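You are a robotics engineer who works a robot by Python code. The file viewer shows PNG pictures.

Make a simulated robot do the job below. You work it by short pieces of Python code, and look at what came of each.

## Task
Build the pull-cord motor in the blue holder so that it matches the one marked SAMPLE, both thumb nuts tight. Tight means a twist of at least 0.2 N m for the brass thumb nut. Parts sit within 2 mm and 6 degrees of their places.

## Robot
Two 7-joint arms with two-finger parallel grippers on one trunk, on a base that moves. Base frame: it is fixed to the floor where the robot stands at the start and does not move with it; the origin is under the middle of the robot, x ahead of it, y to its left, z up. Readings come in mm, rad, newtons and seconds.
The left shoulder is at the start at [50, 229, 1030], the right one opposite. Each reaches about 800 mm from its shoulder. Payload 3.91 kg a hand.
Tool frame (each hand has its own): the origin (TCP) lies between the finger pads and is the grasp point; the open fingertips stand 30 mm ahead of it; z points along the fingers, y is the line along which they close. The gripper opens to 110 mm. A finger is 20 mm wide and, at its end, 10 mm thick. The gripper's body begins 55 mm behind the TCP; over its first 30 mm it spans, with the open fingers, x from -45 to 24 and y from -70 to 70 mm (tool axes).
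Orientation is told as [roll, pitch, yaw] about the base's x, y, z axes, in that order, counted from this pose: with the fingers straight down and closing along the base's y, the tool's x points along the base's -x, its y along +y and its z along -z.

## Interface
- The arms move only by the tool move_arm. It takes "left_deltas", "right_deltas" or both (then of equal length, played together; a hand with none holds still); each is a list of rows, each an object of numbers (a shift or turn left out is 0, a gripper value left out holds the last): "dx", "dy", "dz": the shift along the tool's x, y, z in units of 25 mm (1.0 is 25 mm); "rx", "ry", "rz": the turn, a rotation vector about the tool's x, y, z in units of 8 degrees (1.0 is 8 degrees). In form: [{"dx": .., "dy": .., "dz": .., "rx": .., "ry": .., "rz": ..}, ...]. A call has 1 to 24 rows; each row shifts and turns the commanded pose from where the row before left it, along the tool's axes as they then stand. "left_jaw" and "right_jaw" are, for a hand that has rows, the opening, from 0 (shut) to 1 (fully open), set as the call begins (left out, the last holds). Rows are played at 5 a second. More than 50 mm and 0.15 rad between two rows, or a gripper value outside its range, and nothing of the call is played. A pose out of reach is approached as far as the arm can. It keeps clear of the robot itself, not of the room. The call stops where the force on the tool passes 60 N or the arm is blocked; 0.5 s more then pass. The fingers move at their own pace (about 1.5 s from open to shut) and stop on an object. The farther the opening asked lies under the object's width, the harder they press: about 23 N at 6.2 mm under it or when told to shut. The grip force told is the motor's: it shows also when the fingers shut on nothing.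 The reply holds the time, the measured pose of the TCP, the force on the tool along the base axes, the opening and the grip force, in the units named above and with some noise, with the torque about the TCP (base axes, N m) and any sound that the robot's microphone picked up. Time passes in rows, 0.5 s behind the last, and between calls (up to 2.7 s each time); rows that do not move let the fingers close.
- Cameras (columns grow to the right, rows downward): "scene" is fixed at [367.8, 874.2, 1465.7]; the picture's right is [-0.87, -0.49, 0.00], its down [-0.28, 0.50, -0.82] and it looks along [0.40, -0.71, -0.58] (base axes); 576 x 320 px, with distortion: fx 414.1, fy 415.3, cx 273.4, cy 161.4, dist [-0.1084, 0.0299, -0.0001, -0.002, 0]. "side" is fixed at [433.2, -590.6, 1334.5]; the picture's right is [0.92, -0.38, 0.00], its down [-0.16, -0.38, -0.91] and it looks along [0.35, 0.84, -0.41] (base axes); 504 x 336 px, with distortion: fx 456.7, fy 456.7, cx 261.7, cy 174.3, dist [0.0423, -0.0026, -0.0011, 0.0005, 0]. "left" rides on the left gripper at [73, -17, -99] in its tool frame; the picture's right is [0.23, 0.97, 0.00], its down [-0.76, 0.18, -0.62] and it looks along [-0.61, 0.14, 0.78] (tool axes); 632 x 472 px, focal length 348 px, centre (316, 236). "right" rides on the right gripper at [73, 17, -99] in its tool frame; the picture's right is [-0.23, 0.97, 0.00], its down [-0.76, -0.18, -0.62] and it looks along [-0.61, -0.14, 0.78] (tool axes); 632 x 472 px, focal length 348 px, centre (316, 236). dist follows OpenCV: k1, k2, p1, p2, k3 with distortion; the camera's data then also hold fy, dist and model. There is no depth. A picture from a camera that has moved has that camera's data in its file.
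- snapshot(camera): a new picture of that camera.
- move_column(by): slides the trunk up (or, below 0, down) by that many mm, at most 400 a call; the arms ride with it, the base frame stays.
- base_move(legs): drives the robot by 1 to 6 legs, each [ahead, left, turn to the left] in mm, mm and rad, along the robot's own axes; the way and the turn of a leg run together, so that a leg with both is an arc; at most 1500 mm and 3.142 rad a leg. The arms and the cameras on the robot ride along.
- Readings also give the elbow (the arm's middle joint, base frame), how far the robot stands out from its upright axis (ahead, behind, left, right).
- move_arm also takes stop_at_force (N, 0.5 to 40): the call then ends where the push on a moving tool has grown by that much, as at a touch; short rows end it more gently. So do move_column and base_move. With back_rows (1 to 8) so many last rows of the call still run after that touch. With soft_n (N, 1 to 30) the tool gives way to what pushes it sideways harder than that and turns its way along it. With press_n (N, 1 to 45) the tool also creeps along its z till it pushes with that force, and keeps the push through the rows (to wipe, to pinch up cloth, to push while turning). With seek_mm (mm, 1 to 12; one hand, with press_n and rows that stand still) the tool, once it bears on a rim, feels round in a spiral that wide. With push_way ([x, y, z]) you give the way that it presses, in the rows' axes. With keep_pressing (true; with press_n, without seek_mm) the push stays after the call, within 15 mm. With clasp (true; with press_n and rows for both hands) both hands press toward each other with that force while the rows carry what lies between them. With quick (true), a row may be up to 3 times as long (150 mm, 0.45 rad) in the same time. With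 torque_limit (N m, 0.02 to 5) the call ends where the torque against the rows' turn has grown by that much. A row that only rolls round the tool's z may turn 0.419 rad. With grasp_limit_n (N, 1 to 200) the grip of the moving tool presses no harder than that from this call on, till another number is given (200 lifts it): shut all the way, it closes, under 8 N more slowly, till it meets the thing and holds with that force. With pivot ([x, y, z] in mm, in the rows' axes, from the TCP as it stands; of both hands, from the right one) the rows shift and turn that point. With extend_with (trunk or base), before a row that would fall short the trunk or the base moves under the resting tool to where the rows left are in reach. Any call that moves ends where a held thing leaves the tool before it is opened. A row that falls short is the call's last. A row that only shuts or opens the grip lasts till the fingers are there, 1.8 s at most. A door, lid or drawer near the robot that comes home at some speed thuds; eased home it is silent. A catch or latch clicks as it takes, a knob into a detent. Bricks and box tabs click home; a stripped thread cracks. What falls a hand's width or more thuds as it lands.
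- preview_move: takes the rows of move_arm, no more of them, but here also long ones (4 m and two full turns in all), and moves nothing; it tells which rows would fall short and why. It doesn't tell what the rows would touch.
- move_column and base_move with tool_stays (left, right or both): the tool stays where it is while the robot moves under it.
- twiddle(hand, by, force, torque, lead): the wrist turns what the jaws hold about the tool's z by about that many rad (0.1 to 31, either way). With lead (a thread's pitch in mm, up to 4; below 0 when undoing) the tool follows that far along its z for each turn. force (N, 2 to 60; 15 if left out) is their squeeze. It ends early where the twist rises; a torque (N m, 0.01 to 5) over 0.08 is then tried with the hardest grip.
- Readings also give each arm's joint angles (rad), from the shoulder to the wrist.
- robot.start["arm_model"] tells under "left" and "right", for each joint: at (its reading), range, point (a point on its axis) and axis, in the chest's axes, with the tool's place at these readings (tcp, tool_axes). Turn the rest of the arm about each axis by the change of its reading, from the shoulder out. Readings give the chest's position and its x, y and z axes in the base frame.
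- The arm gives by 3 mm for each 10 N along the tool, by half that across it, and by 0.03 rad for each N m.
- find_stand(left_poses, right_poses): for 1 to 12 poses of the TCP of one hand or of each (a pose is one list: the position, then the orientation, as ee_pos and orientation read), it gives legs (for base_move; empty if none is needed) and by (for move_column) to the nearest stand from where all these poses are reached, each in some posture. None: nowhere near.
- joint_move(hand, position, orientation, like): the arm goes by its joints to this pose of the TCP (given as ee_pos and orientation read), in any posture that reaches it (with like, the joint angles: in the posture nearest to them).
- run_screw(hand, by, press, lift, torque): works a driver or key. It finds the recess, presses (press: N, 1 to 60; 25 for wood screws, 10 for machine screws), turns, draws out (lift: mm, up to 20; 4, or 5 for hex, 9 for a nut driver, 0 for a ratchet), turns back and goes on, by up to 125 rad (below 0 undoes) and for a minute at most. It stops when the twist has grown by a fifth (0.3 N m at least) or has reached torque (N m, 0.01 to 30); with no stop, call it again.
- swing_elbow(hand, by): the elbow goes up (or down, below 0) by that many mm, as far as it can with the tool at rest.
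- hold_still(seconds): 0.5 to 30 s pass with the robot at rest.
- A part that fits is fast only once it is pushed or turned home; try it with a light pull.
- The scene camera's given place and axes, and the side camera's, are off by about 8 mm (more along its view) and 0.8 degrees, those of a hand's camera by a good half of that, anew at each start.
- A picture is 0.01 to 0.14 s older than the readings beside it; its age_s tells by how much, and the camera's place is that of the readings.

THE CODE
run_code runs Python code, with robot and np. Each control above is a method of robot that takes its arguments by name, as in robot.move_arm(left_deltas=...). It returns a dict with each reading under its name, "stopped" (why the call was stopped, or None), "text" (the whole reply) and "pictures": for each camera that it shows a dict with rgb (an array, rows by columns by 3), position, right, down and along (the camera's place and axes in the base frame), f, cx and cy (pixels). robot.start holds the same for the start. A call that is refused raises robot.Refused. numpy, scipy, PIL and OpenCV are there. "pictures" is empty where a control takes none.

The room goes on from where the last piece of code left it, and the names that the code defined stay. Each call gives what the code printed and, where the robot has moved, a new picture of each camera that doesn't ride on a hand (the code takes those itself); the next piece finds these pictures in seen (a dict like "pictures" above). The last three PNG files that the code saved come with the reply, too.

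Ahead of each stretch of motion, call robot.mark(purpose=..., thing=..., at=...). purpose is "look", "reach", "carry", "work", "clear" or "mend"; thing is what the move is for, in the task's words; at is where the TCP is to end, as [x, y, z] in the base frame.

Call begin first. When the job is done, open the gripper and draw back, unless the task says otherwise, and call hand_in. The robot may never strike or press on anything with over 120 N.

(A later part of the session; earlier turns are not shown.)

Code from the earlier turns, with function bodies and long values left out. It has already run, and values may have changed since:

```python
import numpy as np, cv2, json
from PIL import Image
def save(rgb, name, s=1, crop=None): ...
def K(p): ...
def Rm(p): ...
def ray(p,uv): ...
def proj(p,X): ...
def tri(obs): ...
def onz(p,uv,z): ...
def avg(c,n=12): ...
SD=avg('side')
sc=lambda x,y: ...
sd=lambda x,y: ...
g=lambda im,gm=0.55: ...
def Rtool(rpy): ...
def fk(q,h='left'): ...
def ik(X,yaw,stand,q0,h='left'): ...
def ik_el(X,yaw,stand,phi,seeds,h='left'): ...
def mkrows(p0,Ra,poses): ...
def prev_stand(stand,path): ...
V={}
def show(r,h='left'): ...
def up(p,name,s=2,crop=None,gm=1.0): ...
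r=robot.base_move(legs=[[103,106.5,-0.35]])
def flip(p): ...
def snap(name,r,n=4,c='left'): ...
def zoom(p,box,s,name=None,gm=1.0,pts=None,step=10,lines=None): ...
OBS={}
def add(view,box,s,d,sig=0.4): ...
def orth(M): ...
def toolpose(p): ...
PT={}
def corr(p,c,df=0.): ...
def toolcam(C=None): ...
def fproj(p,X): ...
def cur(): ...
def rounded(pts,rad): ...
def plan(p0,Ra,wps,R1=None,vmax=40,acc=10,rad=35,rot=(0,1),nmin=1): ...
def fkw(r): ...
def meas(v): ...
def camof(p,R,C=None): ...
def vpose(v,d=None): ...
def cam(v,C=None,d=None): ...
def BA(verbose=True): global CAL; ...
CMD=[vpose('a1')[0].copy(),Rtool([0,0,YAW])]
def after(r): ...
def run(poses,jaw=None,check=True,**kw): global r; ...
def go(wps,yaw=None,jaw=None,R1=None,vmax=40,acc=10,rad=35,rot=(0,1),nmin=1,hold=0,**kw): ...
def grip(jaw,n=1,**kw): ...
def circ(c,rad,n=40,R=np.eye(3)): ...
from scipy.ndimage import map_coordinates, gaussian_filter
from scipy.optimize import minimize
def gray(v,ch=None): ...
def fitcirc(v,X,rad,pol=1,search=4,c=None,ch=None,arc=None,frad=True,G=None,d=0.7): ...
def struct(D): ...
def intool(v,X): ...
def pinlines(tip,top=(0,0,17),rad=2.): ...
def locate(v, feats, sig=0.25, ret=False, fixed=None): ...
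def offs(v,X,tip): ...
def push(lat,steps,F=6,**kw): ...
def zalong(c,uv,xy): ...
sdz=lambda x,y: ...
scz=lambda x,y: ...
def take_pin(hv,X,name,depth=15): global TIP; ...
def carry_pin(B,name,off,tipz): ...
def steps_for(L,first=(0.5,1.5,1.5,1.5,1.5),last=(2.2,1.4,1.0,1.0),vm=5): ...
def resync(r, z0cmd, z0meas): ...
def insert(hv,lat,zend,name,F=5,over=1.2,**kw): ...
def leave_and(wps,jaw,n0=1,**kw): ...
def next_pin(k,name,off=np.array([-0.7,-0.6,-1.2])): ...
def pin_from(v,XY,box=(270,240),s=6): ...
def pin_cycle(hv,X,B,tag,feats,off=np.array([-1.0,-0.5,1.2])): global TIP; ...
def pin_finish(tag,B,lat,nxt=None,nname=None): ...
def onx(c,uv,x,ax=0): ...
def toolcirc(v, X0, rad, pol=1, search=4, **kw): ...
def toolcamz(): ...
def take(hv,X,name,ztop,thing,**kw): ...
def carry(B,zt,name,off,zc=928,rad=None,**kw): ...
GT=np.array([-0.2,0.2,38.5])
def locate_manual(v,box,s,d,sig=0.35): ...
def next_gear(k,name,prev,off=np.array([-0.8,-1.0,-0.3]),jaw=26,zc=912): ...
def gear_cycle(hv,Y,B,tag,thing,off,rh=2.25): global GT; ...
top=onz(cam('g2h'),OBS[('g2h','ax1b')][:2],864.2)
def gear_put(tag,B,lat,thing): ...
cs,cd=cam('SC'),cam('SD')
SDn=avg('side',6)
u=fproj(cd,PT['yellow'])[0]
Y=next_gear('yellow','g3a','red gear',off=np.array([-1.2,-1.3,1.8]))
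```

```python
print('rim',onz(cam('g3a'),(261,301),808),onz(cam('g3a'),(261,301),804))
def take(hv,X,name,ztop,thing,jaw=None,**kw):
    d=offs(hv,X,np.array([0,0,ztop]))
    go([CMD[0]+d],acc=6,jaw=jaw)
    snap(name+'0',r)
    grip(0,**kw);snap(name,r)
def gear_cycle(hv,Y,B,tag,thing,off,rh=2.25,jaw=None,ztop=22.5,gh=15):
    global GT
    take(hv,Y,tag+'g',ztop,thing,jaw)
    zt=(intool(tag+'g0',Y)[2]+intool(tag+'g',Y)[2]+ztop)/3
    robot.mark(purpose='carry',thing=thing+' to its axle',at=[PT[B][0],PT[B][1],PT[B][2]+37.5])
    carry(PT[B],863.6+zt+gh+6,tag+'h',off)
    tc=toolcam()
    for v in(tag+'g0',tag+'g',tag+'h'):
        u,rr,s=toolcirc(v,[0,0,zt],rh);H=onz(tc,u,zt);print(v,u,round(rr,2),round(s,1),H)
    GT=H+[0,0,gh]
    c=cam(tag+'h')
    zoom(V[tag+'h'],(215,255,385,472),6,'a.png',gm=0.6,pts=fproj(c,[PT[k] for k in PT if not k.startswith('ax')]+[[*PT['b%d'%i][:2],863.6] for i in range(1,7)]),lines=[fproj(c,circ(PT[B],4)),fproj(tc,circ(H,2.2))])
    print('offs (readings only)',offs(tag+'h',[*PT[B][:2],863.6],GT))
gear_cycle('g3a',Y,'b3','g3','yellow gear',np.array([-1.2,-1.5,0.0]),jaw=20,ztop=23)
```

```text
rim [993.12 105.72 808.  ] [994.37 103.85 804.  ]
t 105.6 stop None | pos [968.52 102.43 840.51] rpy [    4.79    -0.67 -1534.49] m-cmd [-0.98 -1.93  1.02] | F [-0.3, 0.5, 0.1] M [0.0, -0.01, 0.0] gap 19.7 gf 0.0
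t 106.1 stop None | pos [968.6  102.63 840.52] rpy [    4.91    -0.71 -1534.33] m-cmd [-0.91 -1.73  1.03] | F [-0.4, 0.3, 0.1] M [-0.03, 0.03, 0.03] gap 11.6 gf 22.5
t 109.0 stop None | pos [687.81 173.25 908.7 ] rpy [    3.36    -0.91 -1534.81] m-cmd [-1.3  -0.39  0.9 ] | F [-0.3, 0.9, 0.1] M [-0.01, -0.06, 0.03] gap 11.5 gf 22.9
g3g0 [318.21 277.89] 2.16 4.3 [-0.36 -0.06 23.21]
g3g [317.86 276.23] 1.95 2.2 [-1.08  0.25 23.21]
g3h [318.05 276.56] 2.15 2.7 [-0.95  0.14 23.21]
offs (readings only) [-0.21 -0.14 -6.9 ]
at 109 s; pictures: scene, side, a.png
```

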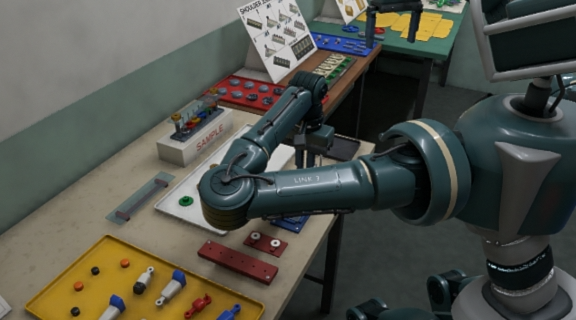

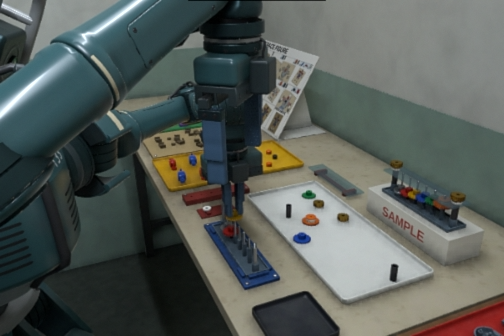

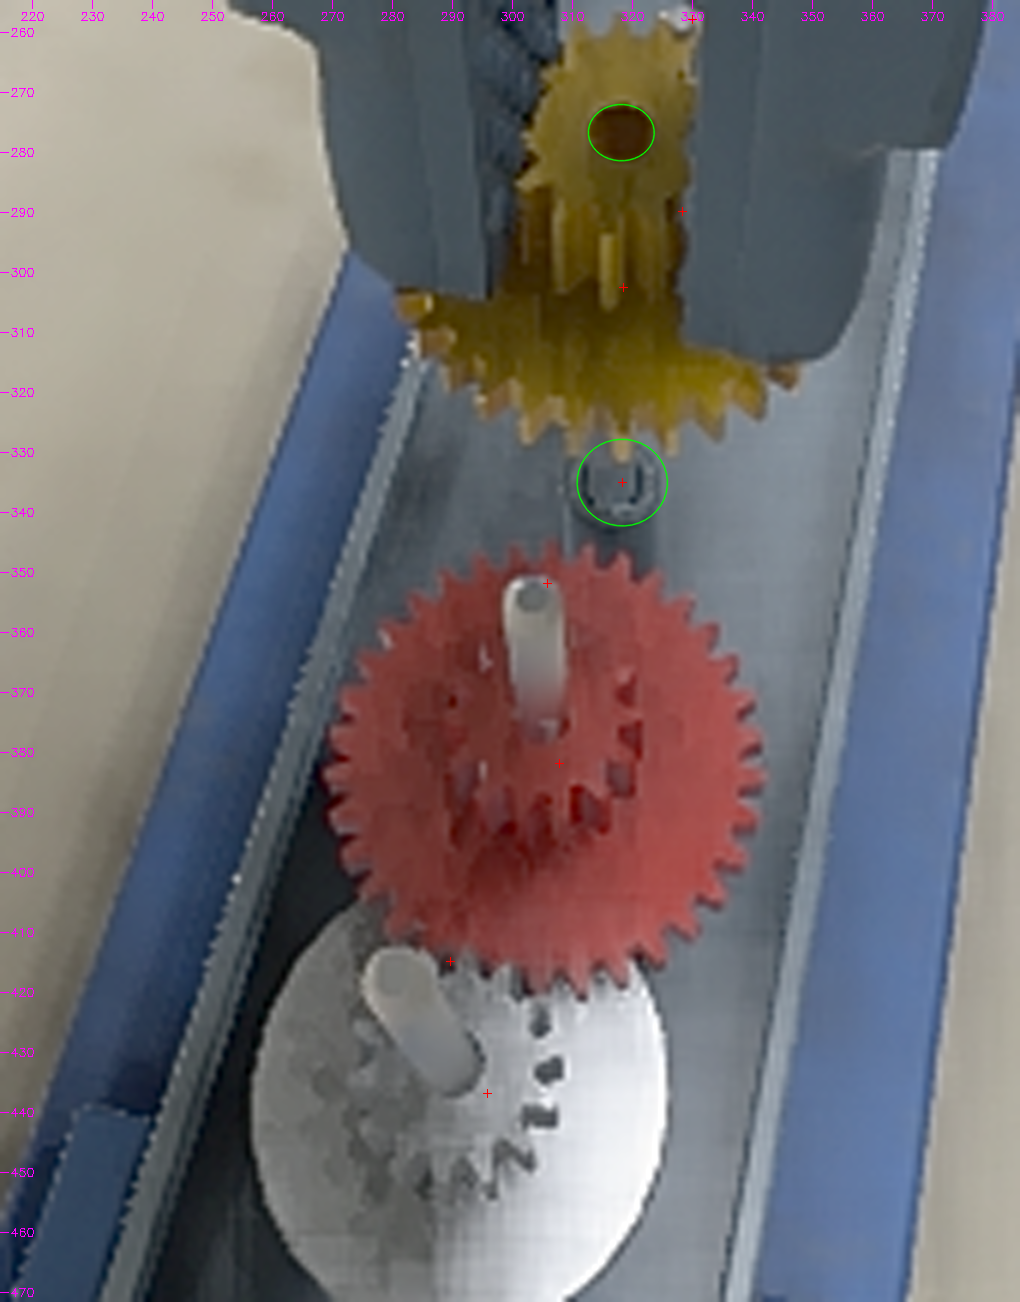

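```python
def locate2(v,box,s,d,auto=()):
    for k in auto:
        u0=fproj(cam(v),PT[k])[0]
        if 8<u0[0]<624 and 8<u0[1]<464:
            u,rr,sc_=fitcirc(v,PT[k],2.25,1,search=4,frad=False);print(k,u-u0,round(sc_,1))
            if sc_>3.5: OBS[(v,k)]=(u[0],u[1],0.35)
    locate_manual(v,box,s,d)
locate2('g3h',(215,255),6,dict(b3=(612,484)),auto=('blue','orange'))
print(offs('g3h',[*PT['b3'][:2],863.6],GT))
for i,XY in((1,(392,976)),(2,(531,597))): print(i,onz(cam('g3h'),(215+(XY[0]+.5)/6-.5,255+(XY[1]+.5)/6-.5),863.6)-PT['b%d'%i])
```

```text
blue [-1.46  0.42] 5.2
g3h corr [-0.76 -0.45  0.02 -0.09  0.05 -0.23] {'blue': 0.09, 'b3': 0.05}
[ 0.55  0.31 -6.92]
1 [ 2.44  1.27 46.17]
2 [ 0.02  0.74 41.23]
at 109 s; pictures: none, as the robot has not moved
```

```python
gear_put('g3','b3',[0.5,0.25],'yellow gear')
```

```text
t 113.5 stop stopped in row 19 (left hand): the force on the tool changed by as much as was asked; the commanded pose now lies on the row's line, as far along as the tool got | pos [689.01 173.39 865.44] rpy [    3.34    -1.47 -1534.78] m-cmd [-0.6  -0.49  2.03] | F [0.5, -0.3, 0.2] M [-0.02, 0.01, 0.0] gap 11.5 gf 22.8
   >> stopped in row 19 (left hand): the force on the tool changed by as much as was asked; the commanded pose now lies on the row's line, as far along as the tool got
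z 865.4441665603517 expected 865.5298795701208
at 114 s; pictures: scene, side, a.png
```

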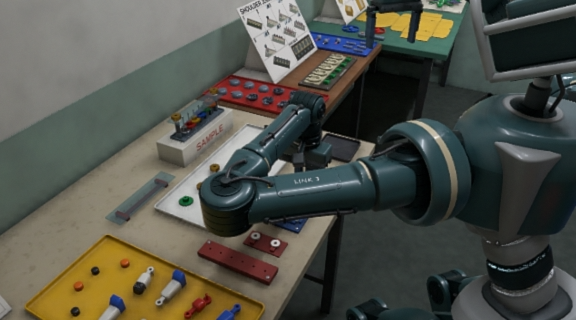

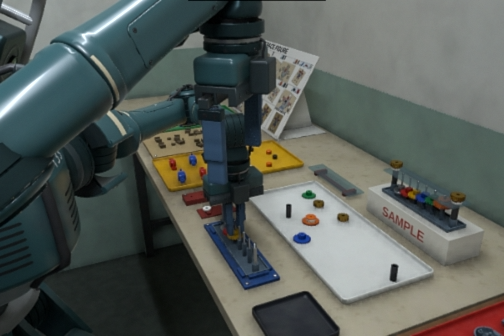

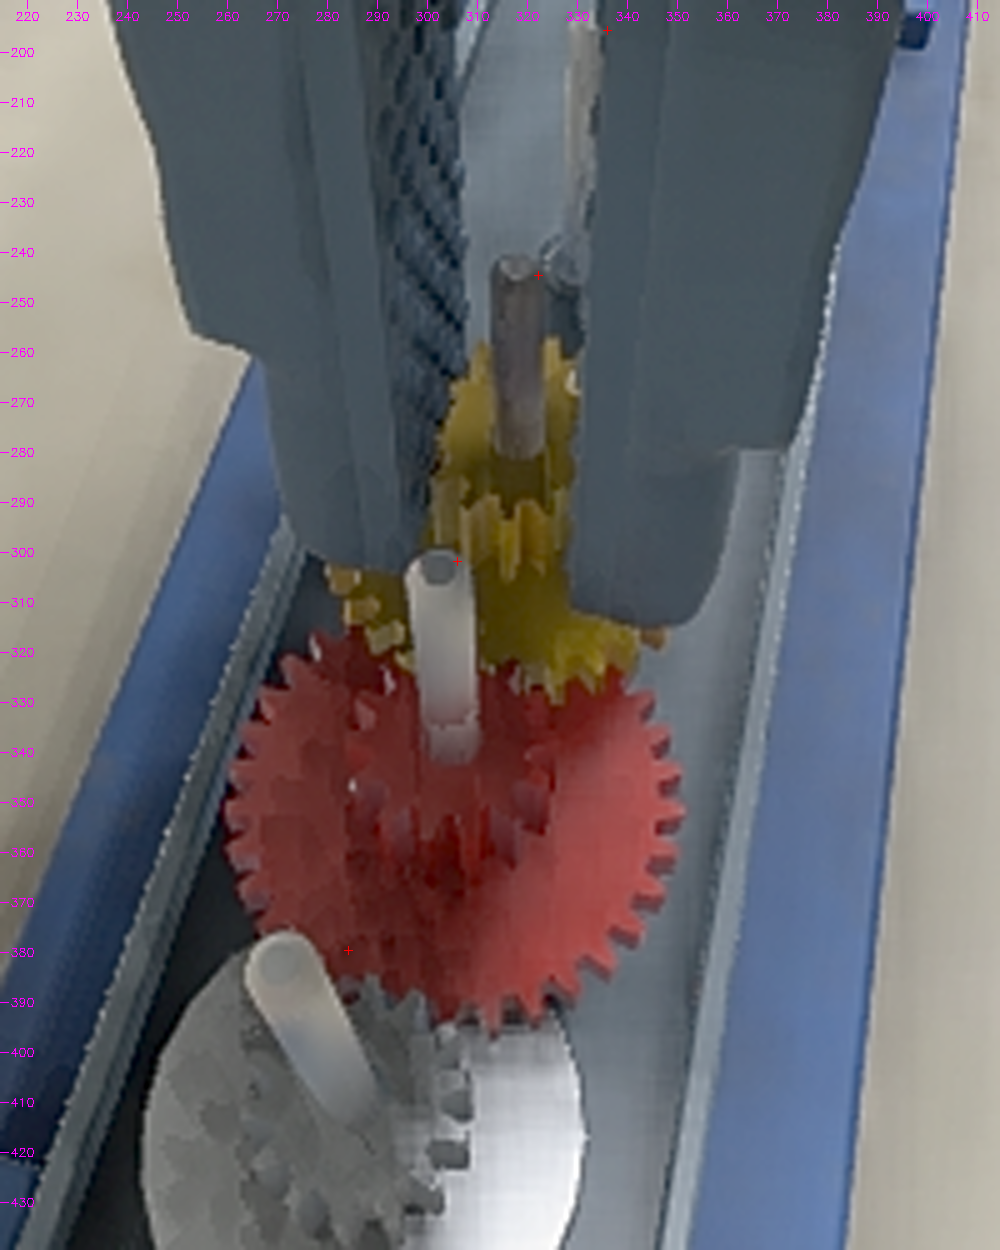

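```python
def still_there(k):
    p=avg('side',4);u=fproj(cam('SD'),PT[k]-[0,0,8])[0];x,y=int(round(u[0])),int(round(u[1]))
    a=p['rgb'][y-5:y+6,x-9:x+10].astype(float);b=SD['rgb'][y-5:y+6,x-9:x+10].astype(float)
    a=a-a.mean();b=b-b.mean();cc=(a*b).sum()/np.sqrt((a*a).sum()*(b*b).sum());print(k,'match with start picture',round(cc,3));return cc>0.9
assert still_there('blue')
Y=next_gear('blue','g4a','yellow gear',off=np.array([-1.2,-1.3,1.0]))
```

```text
blue match with start picture 0.998
t 114.2 stop None | pos [688.94 173.4  865.39] rpy [    3.25    -1.4  -1534.88] m-cmd [-0.66 -0.49  0.86] | F [0.9, -0.2, 0.1] M [0.01, 0.03, -0.02] gap 25.5 gf 0.0
t 116.6 stop None | pos [824.82 138.29 855.68] rpy [    2.99    -0.4  -1535.55] m-cmd [-1.33 -2.01  1.51] | F [0.1, 1.0, 0.3] M [-0.03, -0.02, 0.01] gap 25.5 gf 0.0
blue hole [318.5  297.46] 2.15 4.7 [824.57 138.31 817.2 ] in tool [ 0.04 -0.36 38.48]
at 117 s; pictures: scene, side, a.png, b.png
```

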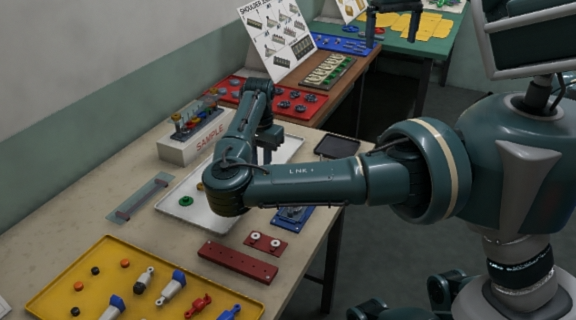

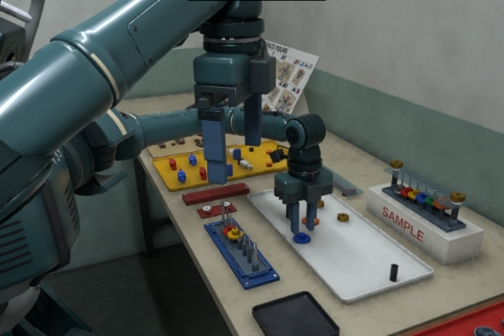

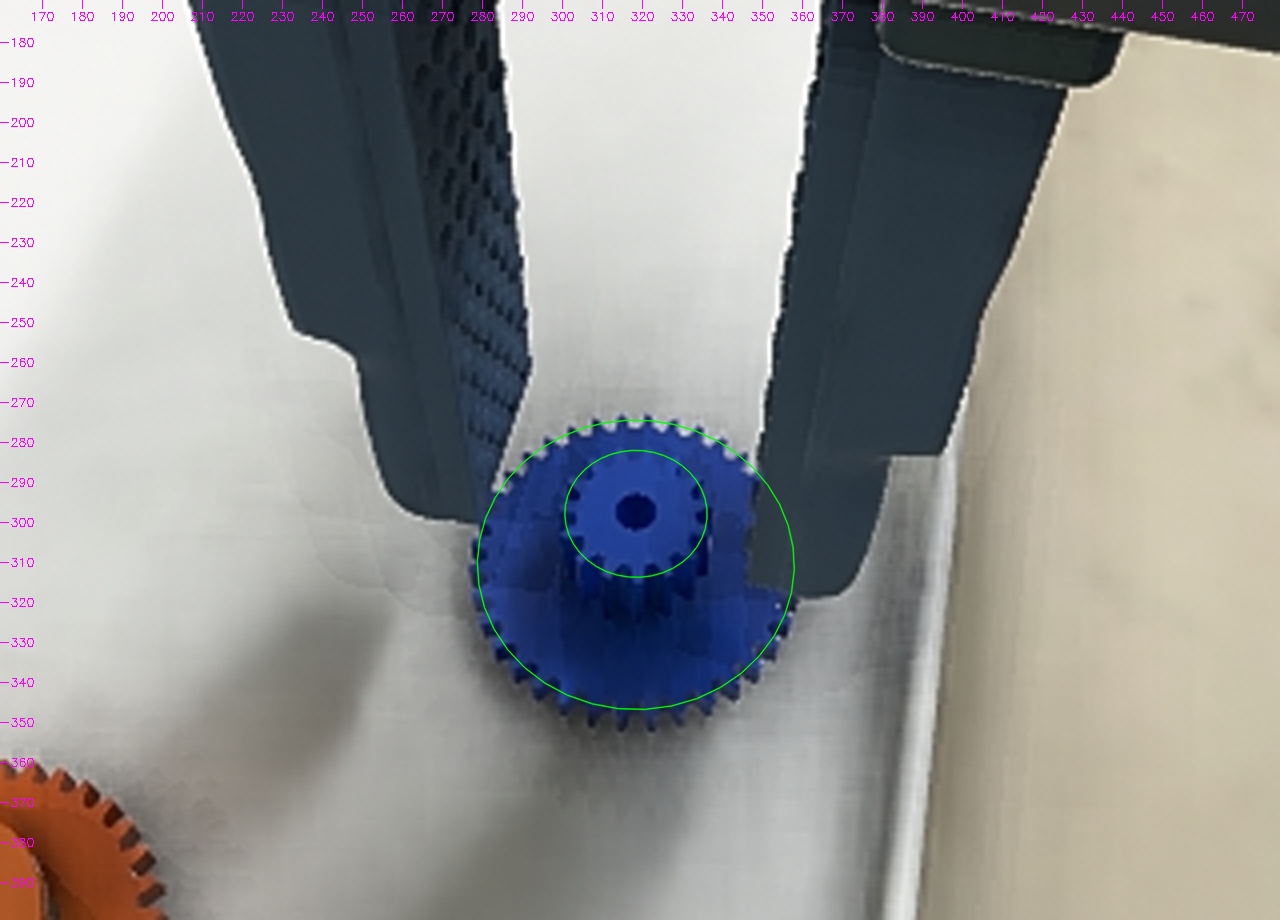

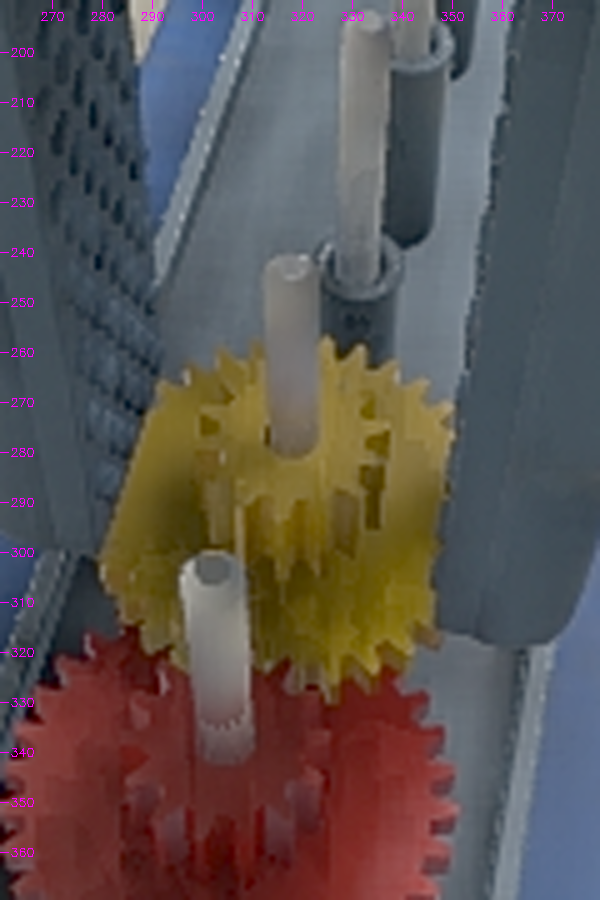

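```python
gear_cycle('g4a',Y,'b4','g4','blue gear',np.array([-1.5,-1.0,0.6]),jaw=22)
```

```text
t 117.4 stop None | pos [825.14 138.15 839.48] rpy [    1.57     0.86 -1536.06] m-cmd [-0.7  -2.17  1.3 ] | F [-0.5, -0.4, -0.9] M [-0.03, 0.0, 0.0] gap 21.6 gf 0.1
t 118.0 stop None | pos [825.14 138.15 839.49] rpy [    1.63     0.83 -1536.09] m-cmd [-0.69 -2.18  1.3 ] | F [-0.3, 0.7, 0.8] M [0.03, 0.04, -0.02] gap 12.5 gf 23.0
t 120.3 stop None | pos [688.42 147.1  906.8 ] rpy [    2.2      0.82 -1535.83] m-cmd [-1.79 -0.96  0.44] | F [0.2, 0.0, -0.2] M [-0.01, 0.01, -0.01] gap 12.4 gf 23.1
g4g0 [318.11 278.85] 2.16 4.5 [ 0.6  -0.23 22.36]
g4g [317.46 276.76] 2.14 2.8 [-0.28  0.24 22.36]
g4h [317.52 276.66] 2.15 2.7 [-0.33  0.23 22.36]
offs (readings only) [-0.03  0.25 -5.84]
at 120 s; pictures: scene, side, a.png
```

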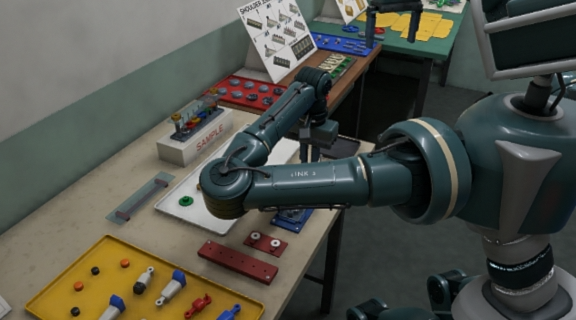

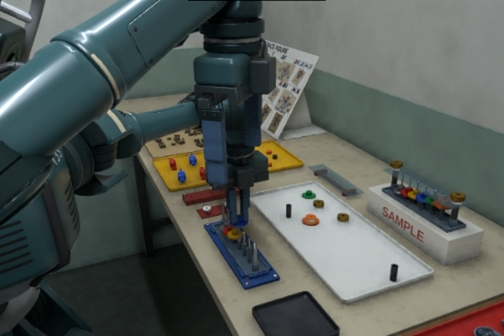

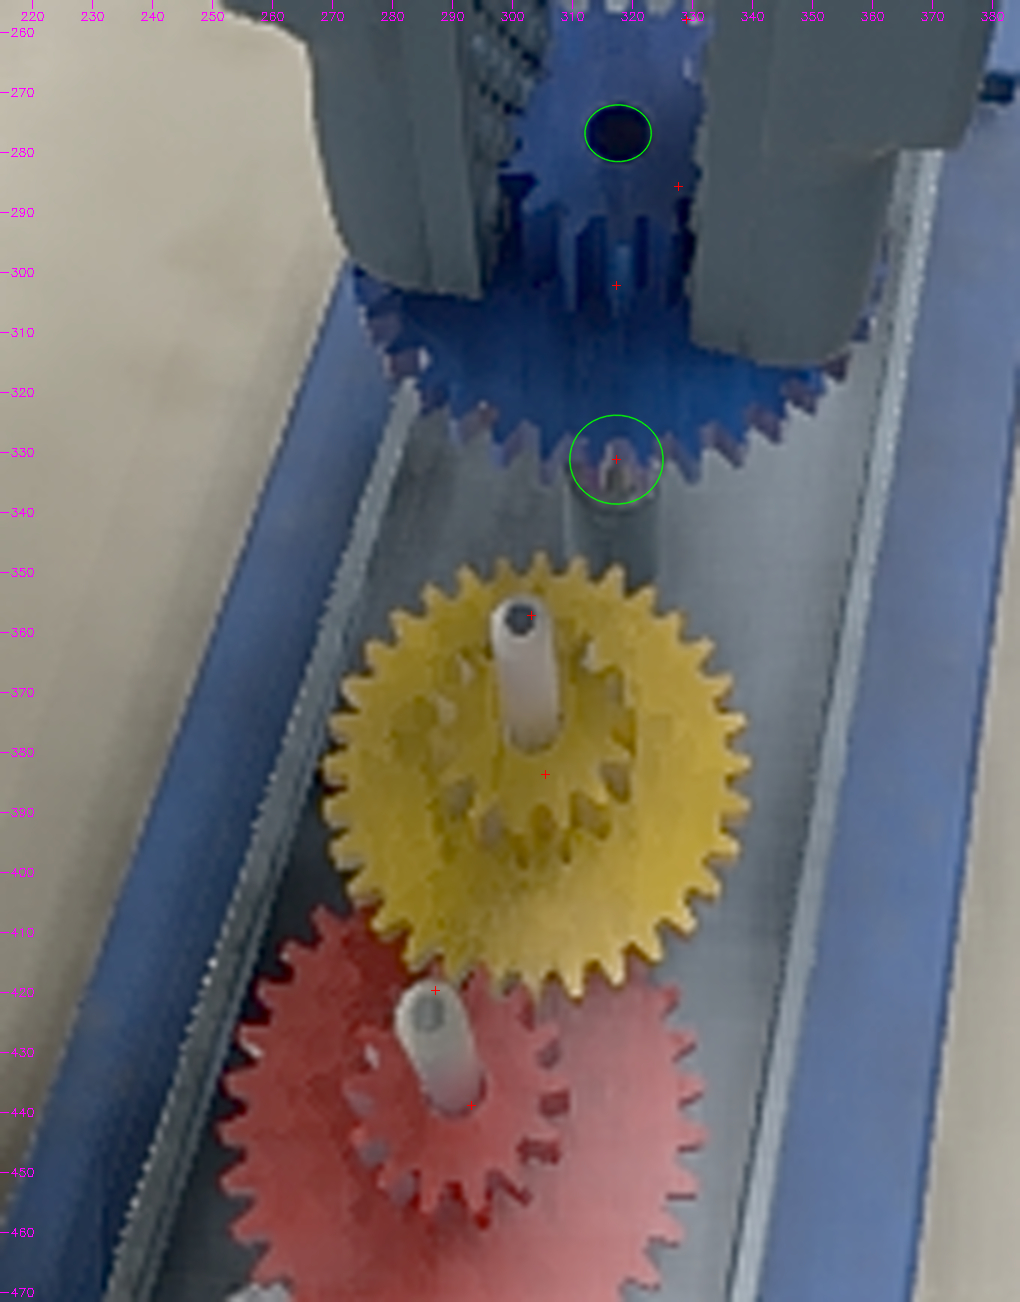

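```python
def shift(a,b,box,ch):
    A=gaussian_filter(gray(a,ch),.6);B=gaussian_filter(gray(b,ch),.6);x0,y0,x1,y1=box;yy,xx=np.mgrid[y0:y1,x0:x1]
    def f(s):
        t=map_coordinates(B,[yy+s[1],xx+s[0]],order=1).ravel();s0=A[y0:y1,x0:x1].ravel();return -np.corrcoef(t,s0)[0,1]
    s=min(((x,y) for x in np.arange(-3,3.1,.5) for y in np.arange(-4,4.1,.5)),key=f);o=minimize(f,s,method='Nelder-Mead',options=dict(initial_simplex=np.array(s)+np.array([[0,0],[.3,0],[0,.3]])));return o.x,round(-o.fun,3)
print('near edge',shift('g4g0','g4g',(302,326,334,342),[1,0,0]),'far edge',shift('g4g0','g4g',(310,248,328,260),[1,0,0]))
tc=toolcam()
for nm,D in(('slide',np.array([-.88,0,0])),('lift',np.array([0,0,-1.45]))):
    print(nm,[(fproj(tc,np.array(q)+D)-fproj(tc,q))[0] for q in([19,0,33],[0,0,22.4],[-19,0,32.4])])
add('g3h',(215,255),6,dict(ax2b=(531,597)));PT['ax2b']=onz(cam('g3h'),OBS[('g3h','ax2b')][:2],863.6)
locate2('g4h',(215,255),6,dict(b4=(611,464)),auto=('orange',))
print(offs('g4h',[*PT['b4'][:2],863.6],GT))
for i,XY in((2,(428,1013)),(3,(520,618))): print(i,onz(cam('g4h'),(215+(XY[0]+.5)/6-.5,255+(XY[1]+.5)/6-.5),863.6)-PT['b%d'%i])
Image.fromarray(np.hstack([zoom(V[k],(270,240,365,350),7,gm=0.6) for k in('g4g0','g4g')])).save('a.png')
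save(V['g4h']['rgb'],'b.png',1.5)
```

```text
near edge (array([-0.5, -1.6]), np.float64(0.978)) far edge (array([-0.57, -2.06]), np.float64(0.992))
slide [array([ 0.55, -2.1 ]), array([ 0.49, -1.84]), array([ 0.4 , -1.54])]
lift [array([-0.08, -1.53]), array([ 0.02, -1.95]), array([ 0.08, -1.88])]
g4h corr [-0.29 -0.49  0.16 -0.06  0.04 -0.  ] {'b4': 0.04}
[ 0.26  0.74 -6.01]
2 [-0.28  0.78 41.23]
3 [ 0.39 -0.17 36.28]
at 120 s; pictures: a.png, b.png
```

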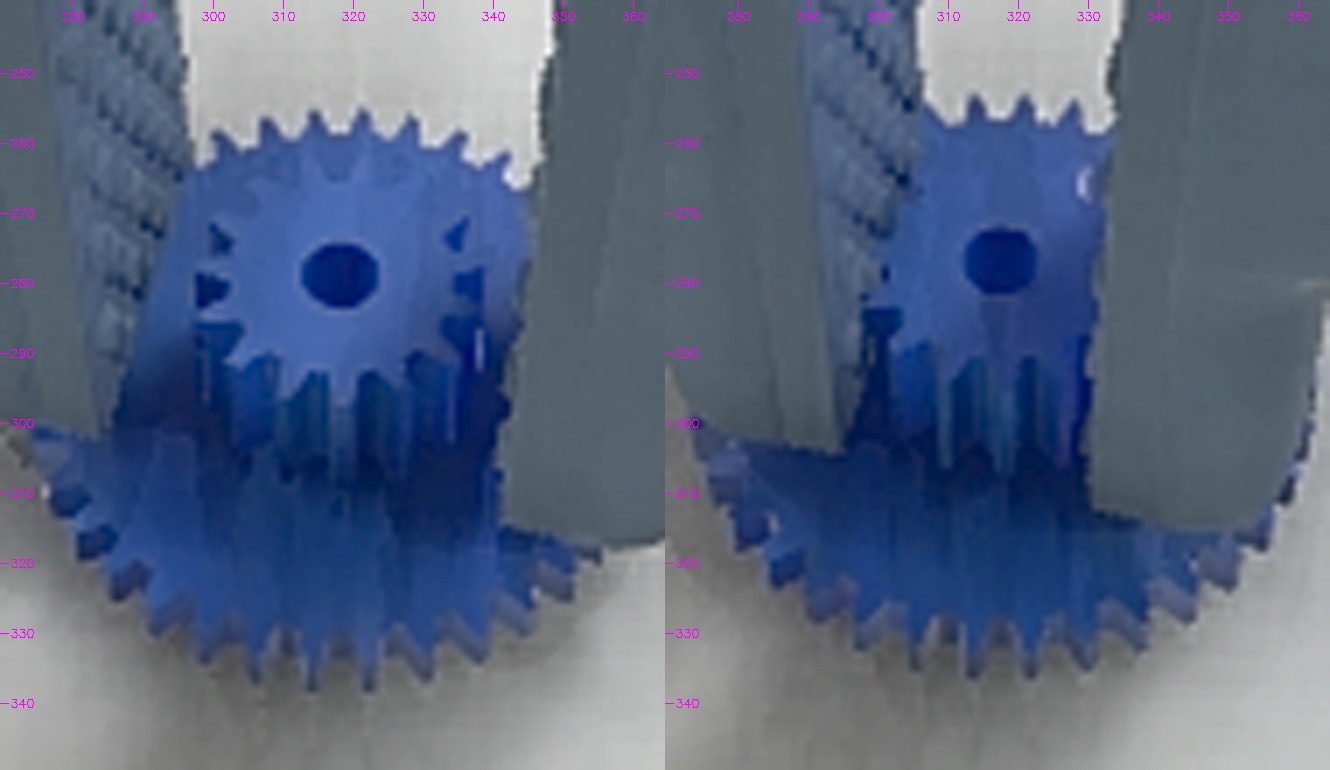

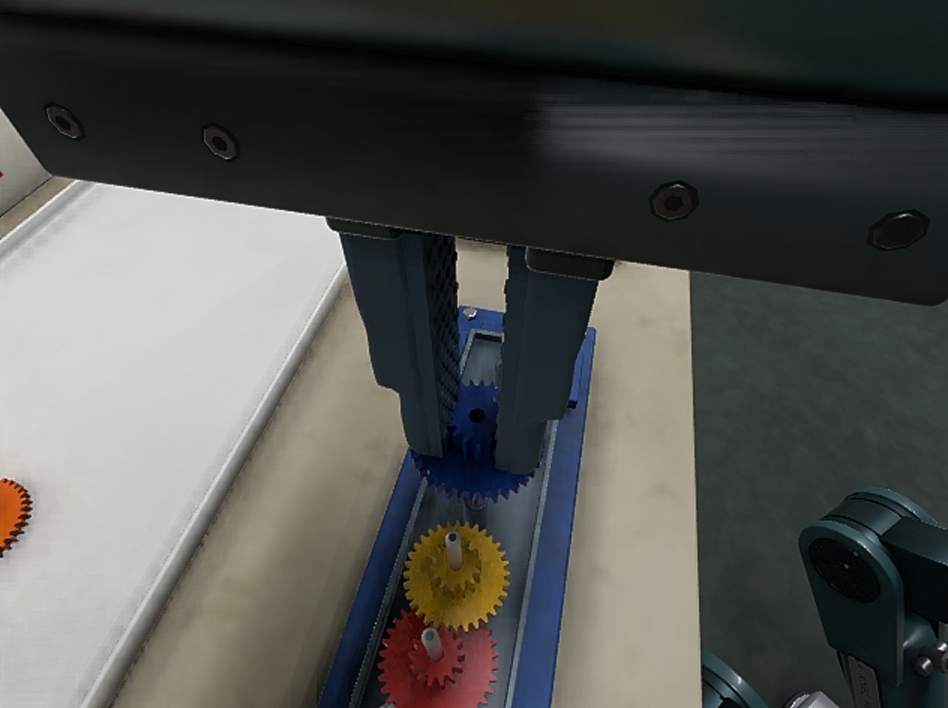

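```python
GT=onz(tc,(317.52,276.66),20.9)+[0,0,16];d=offs('g4h',[*PT['b4'][:2],863.6],GT);print(GT,d)
gear_put('g4','b4',d[:2],'blue gear')
```

```text
[ 0.55  0.03 36.9 ] [ 0.49 -0.14 -6.46]
t 124.7 stop stopped in row 18 (left hand): the force on the tool changed by as much as was asked; the commanded pose now lies on the row's line, as far along as the tool got | pos [689.45 146.9  869.27] rpy [    2.47     0.63 -1535.07] m-cmd [-1.24 -1.02  1.88] | F [-0.6, -0.1, -0.9] M [0.02, 0.01, -0.05] gap 12.4 gf 22.9
   >> stopped in row 18 (left hand): the force on the tool changed by as much as was asked; the commanded pose now lies on the row's line, as far along as the tool got
z 869.2659994131895 expected 869.189849396317
at 125 s; pictures: scene, side, a.png
```

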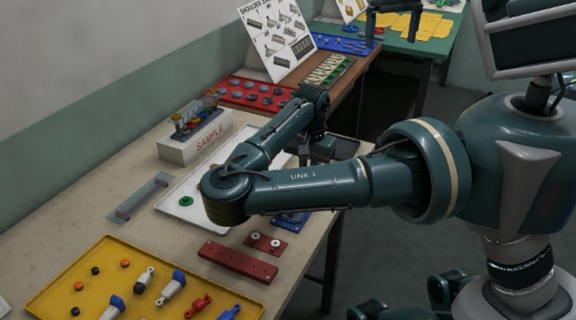

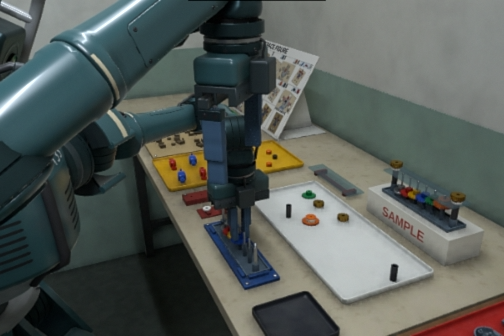

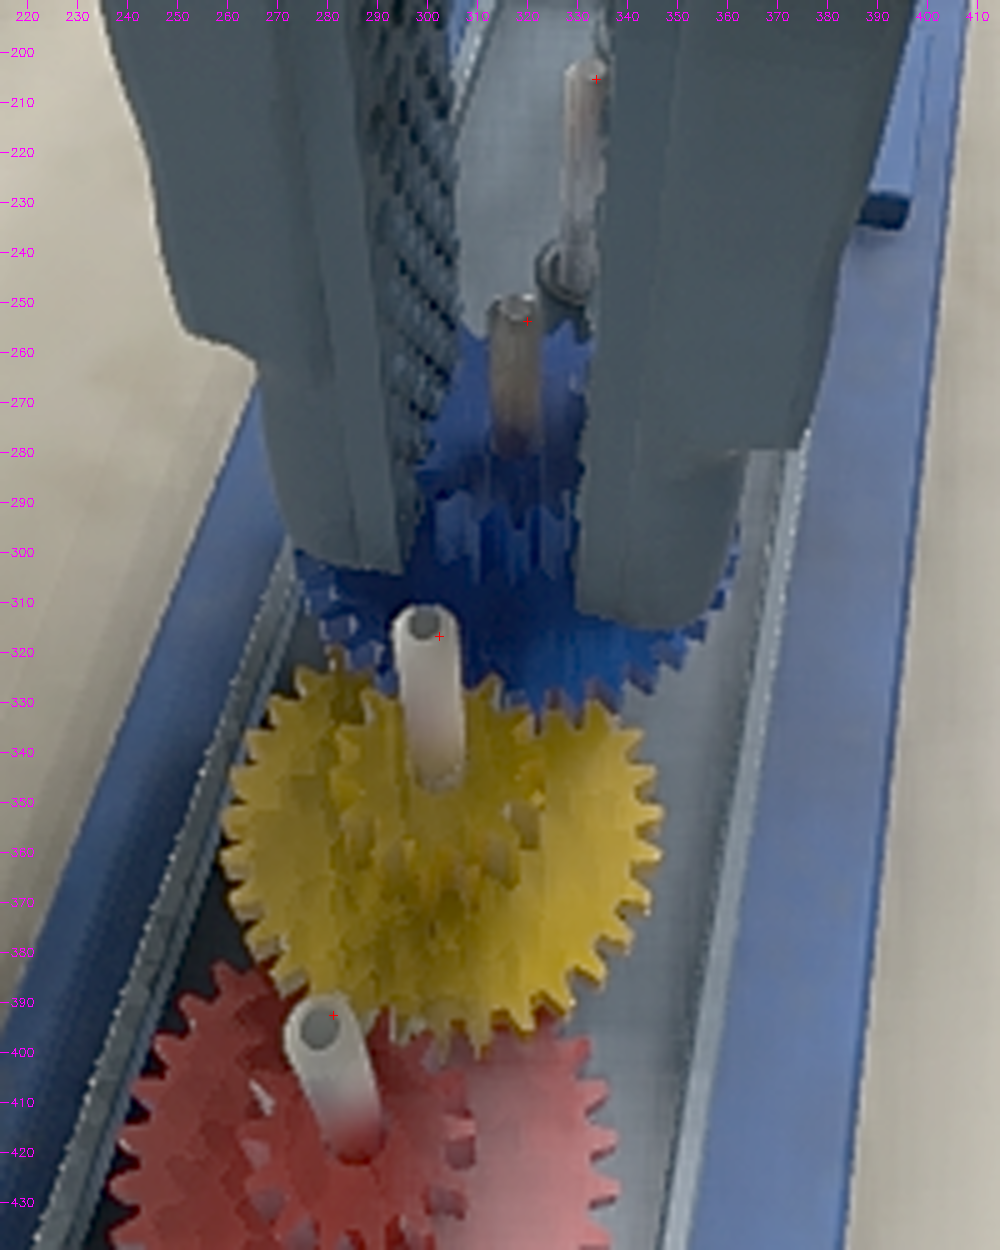

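```python
assert still_there('green')
Y=next_gear('green','g5a','blue gear',off=np.array([-1.2,-1.6,0.3]))
save(V['g5a']['rgb'],'c.png',2)
```

```text
green match with start picture 1.0
t 125.3 stop None | pos [689.44 146.9  869.21] rpy [    2.42     0.69 -1535.17] m-cmd [-1.25 -1.02  0.55] | F [-0.6, 0.8, -0.3] M [0.0, -0.02, -0.01] gap 26.6 gf 0.1
t 128.3 stop None | pos [933.49 312.71 854.74] rpy [    2.52     0.34 -1535.33] m-cmd [-0.88 -1.81  0.03] | F [-0.8, 0.0, 0.3] M [-0.03, 0.0, 0.0] gap 26.6 gf 0.1
green hole [319.58 296.25] 2.14 5.5 [932.8  312.57 817.2 ] in tool [-0.13 -0.79 37.54]
at 128 s; pictures: scene, side, a.png, b.png, c.png
```

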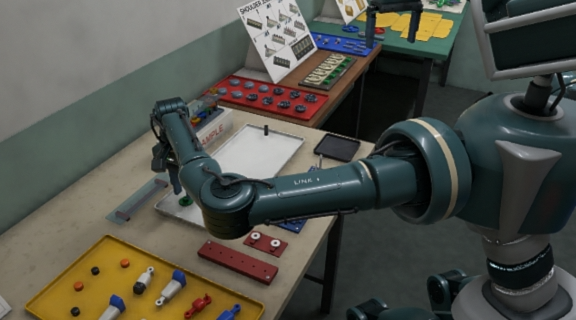

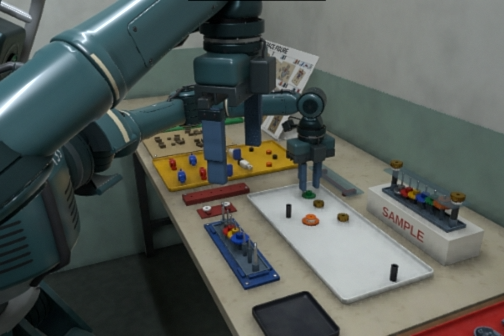

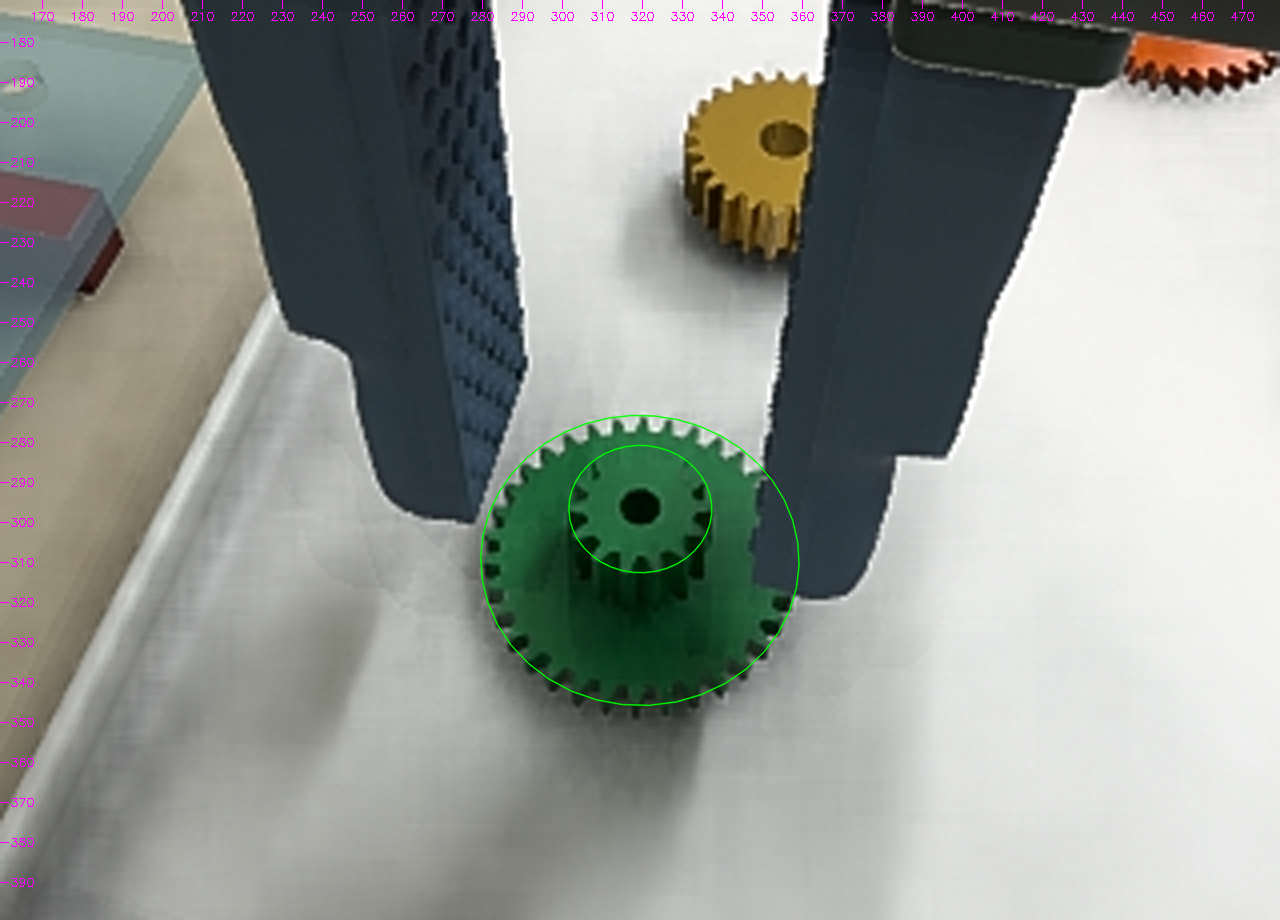

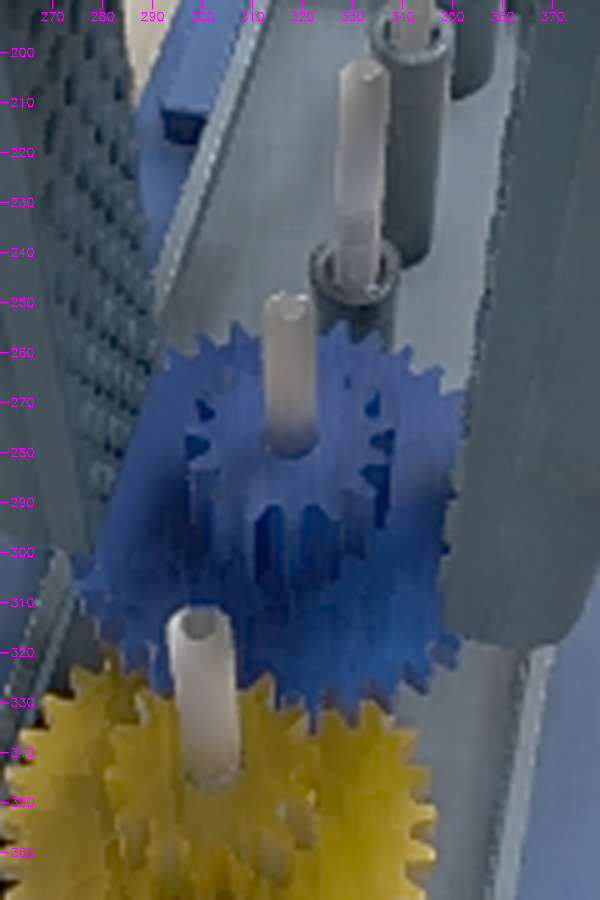

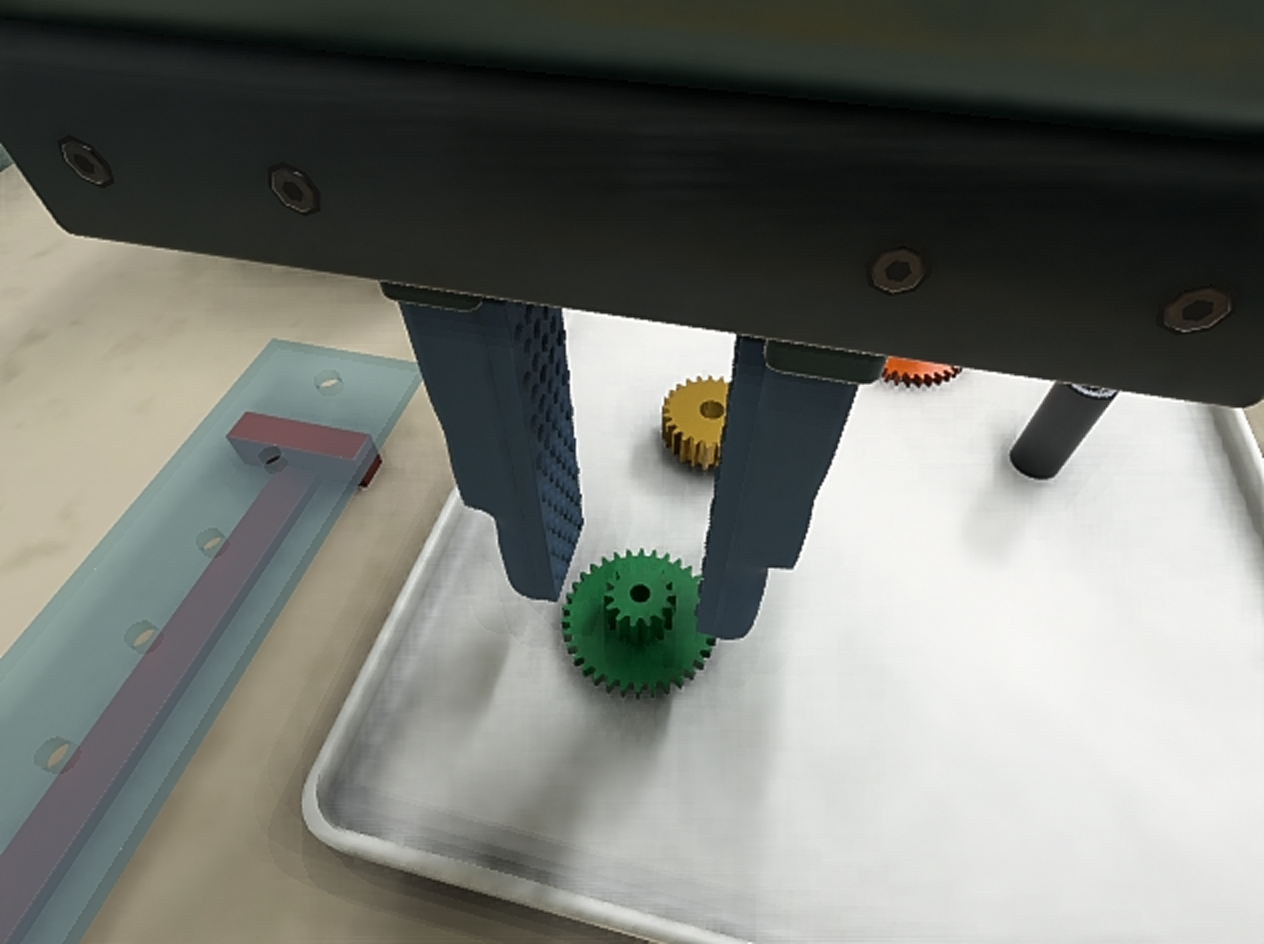

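```python
def held_after_lift(tag,zt,rh=2.25):
    tc=toolcam();H0=onz(tc,toolcirc(tag+'g0',[0,0,zt],rh)[0],zt);u=toolcirc(tag+'h',[0,0,zt-1],rh)[0]
    H=onx(tc,u,H0[0]);print('before',H0,'held',H);return H
gear_cycle('g5a',Y,'b5','g5','green gear',np.array([-1.7,-1.3,0.8]),jaw=22)
print('near edge',shift('g5g0','g5g',(302,324,334,340),[1,0,0]),'far edge',shift('g5g0','g5g',(310,248,328,262),[1,0,0]))
```

```text
t 129.2 stop None | pos [933.07 312.98 839.88] rpy [    2.17     0.43 -1535.09] m-cmd [-0.55 -1.39  0.2 ] | F [-0.6, 0.9, 0.9] M [-0.01, 0.0, 0.02] gap 21.5 gf 0.0
t 129.8 stop None | pos [933.25 312.87 839.62] rpy [    2.1      0.43 -1535.19] m-cmd [-0.36 -1.49 -0.05] | F [0.4, -0.5, 0.8] M [-0.02, 0.0, 0.0] gap 12.4 gf 22.9
t 132.7 stop None | pos [687.91 122.26 907.17] rpy [    2.22     1.22 -1534.6 ] m-cmd [-3.21 -1.5   0.84] | F [0.6, 0.1, 0.1] M [-0.02, 0.01, -0.03] gap 12.4 gf 23.0
g5g0 [317.53 277.92] 2.15 4.4 [ 0.13  0.12 22.53]
g5g [317.63 277.59] 2.17 3.0 [-0.03  0.11 22.53]
g5h [317.61 277.45] 2.18 2.6 [-0.09  0.13 22.53]
offs (readings only) [ 1.29  0.23 -6.04]
near edge (array([-0.09, -0.31]), np.float64(0.984)) far edge (array([ 0.1 , -0.24]), np.float64(0.997))
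at 133 s; pictures: scene, side, a.png
```

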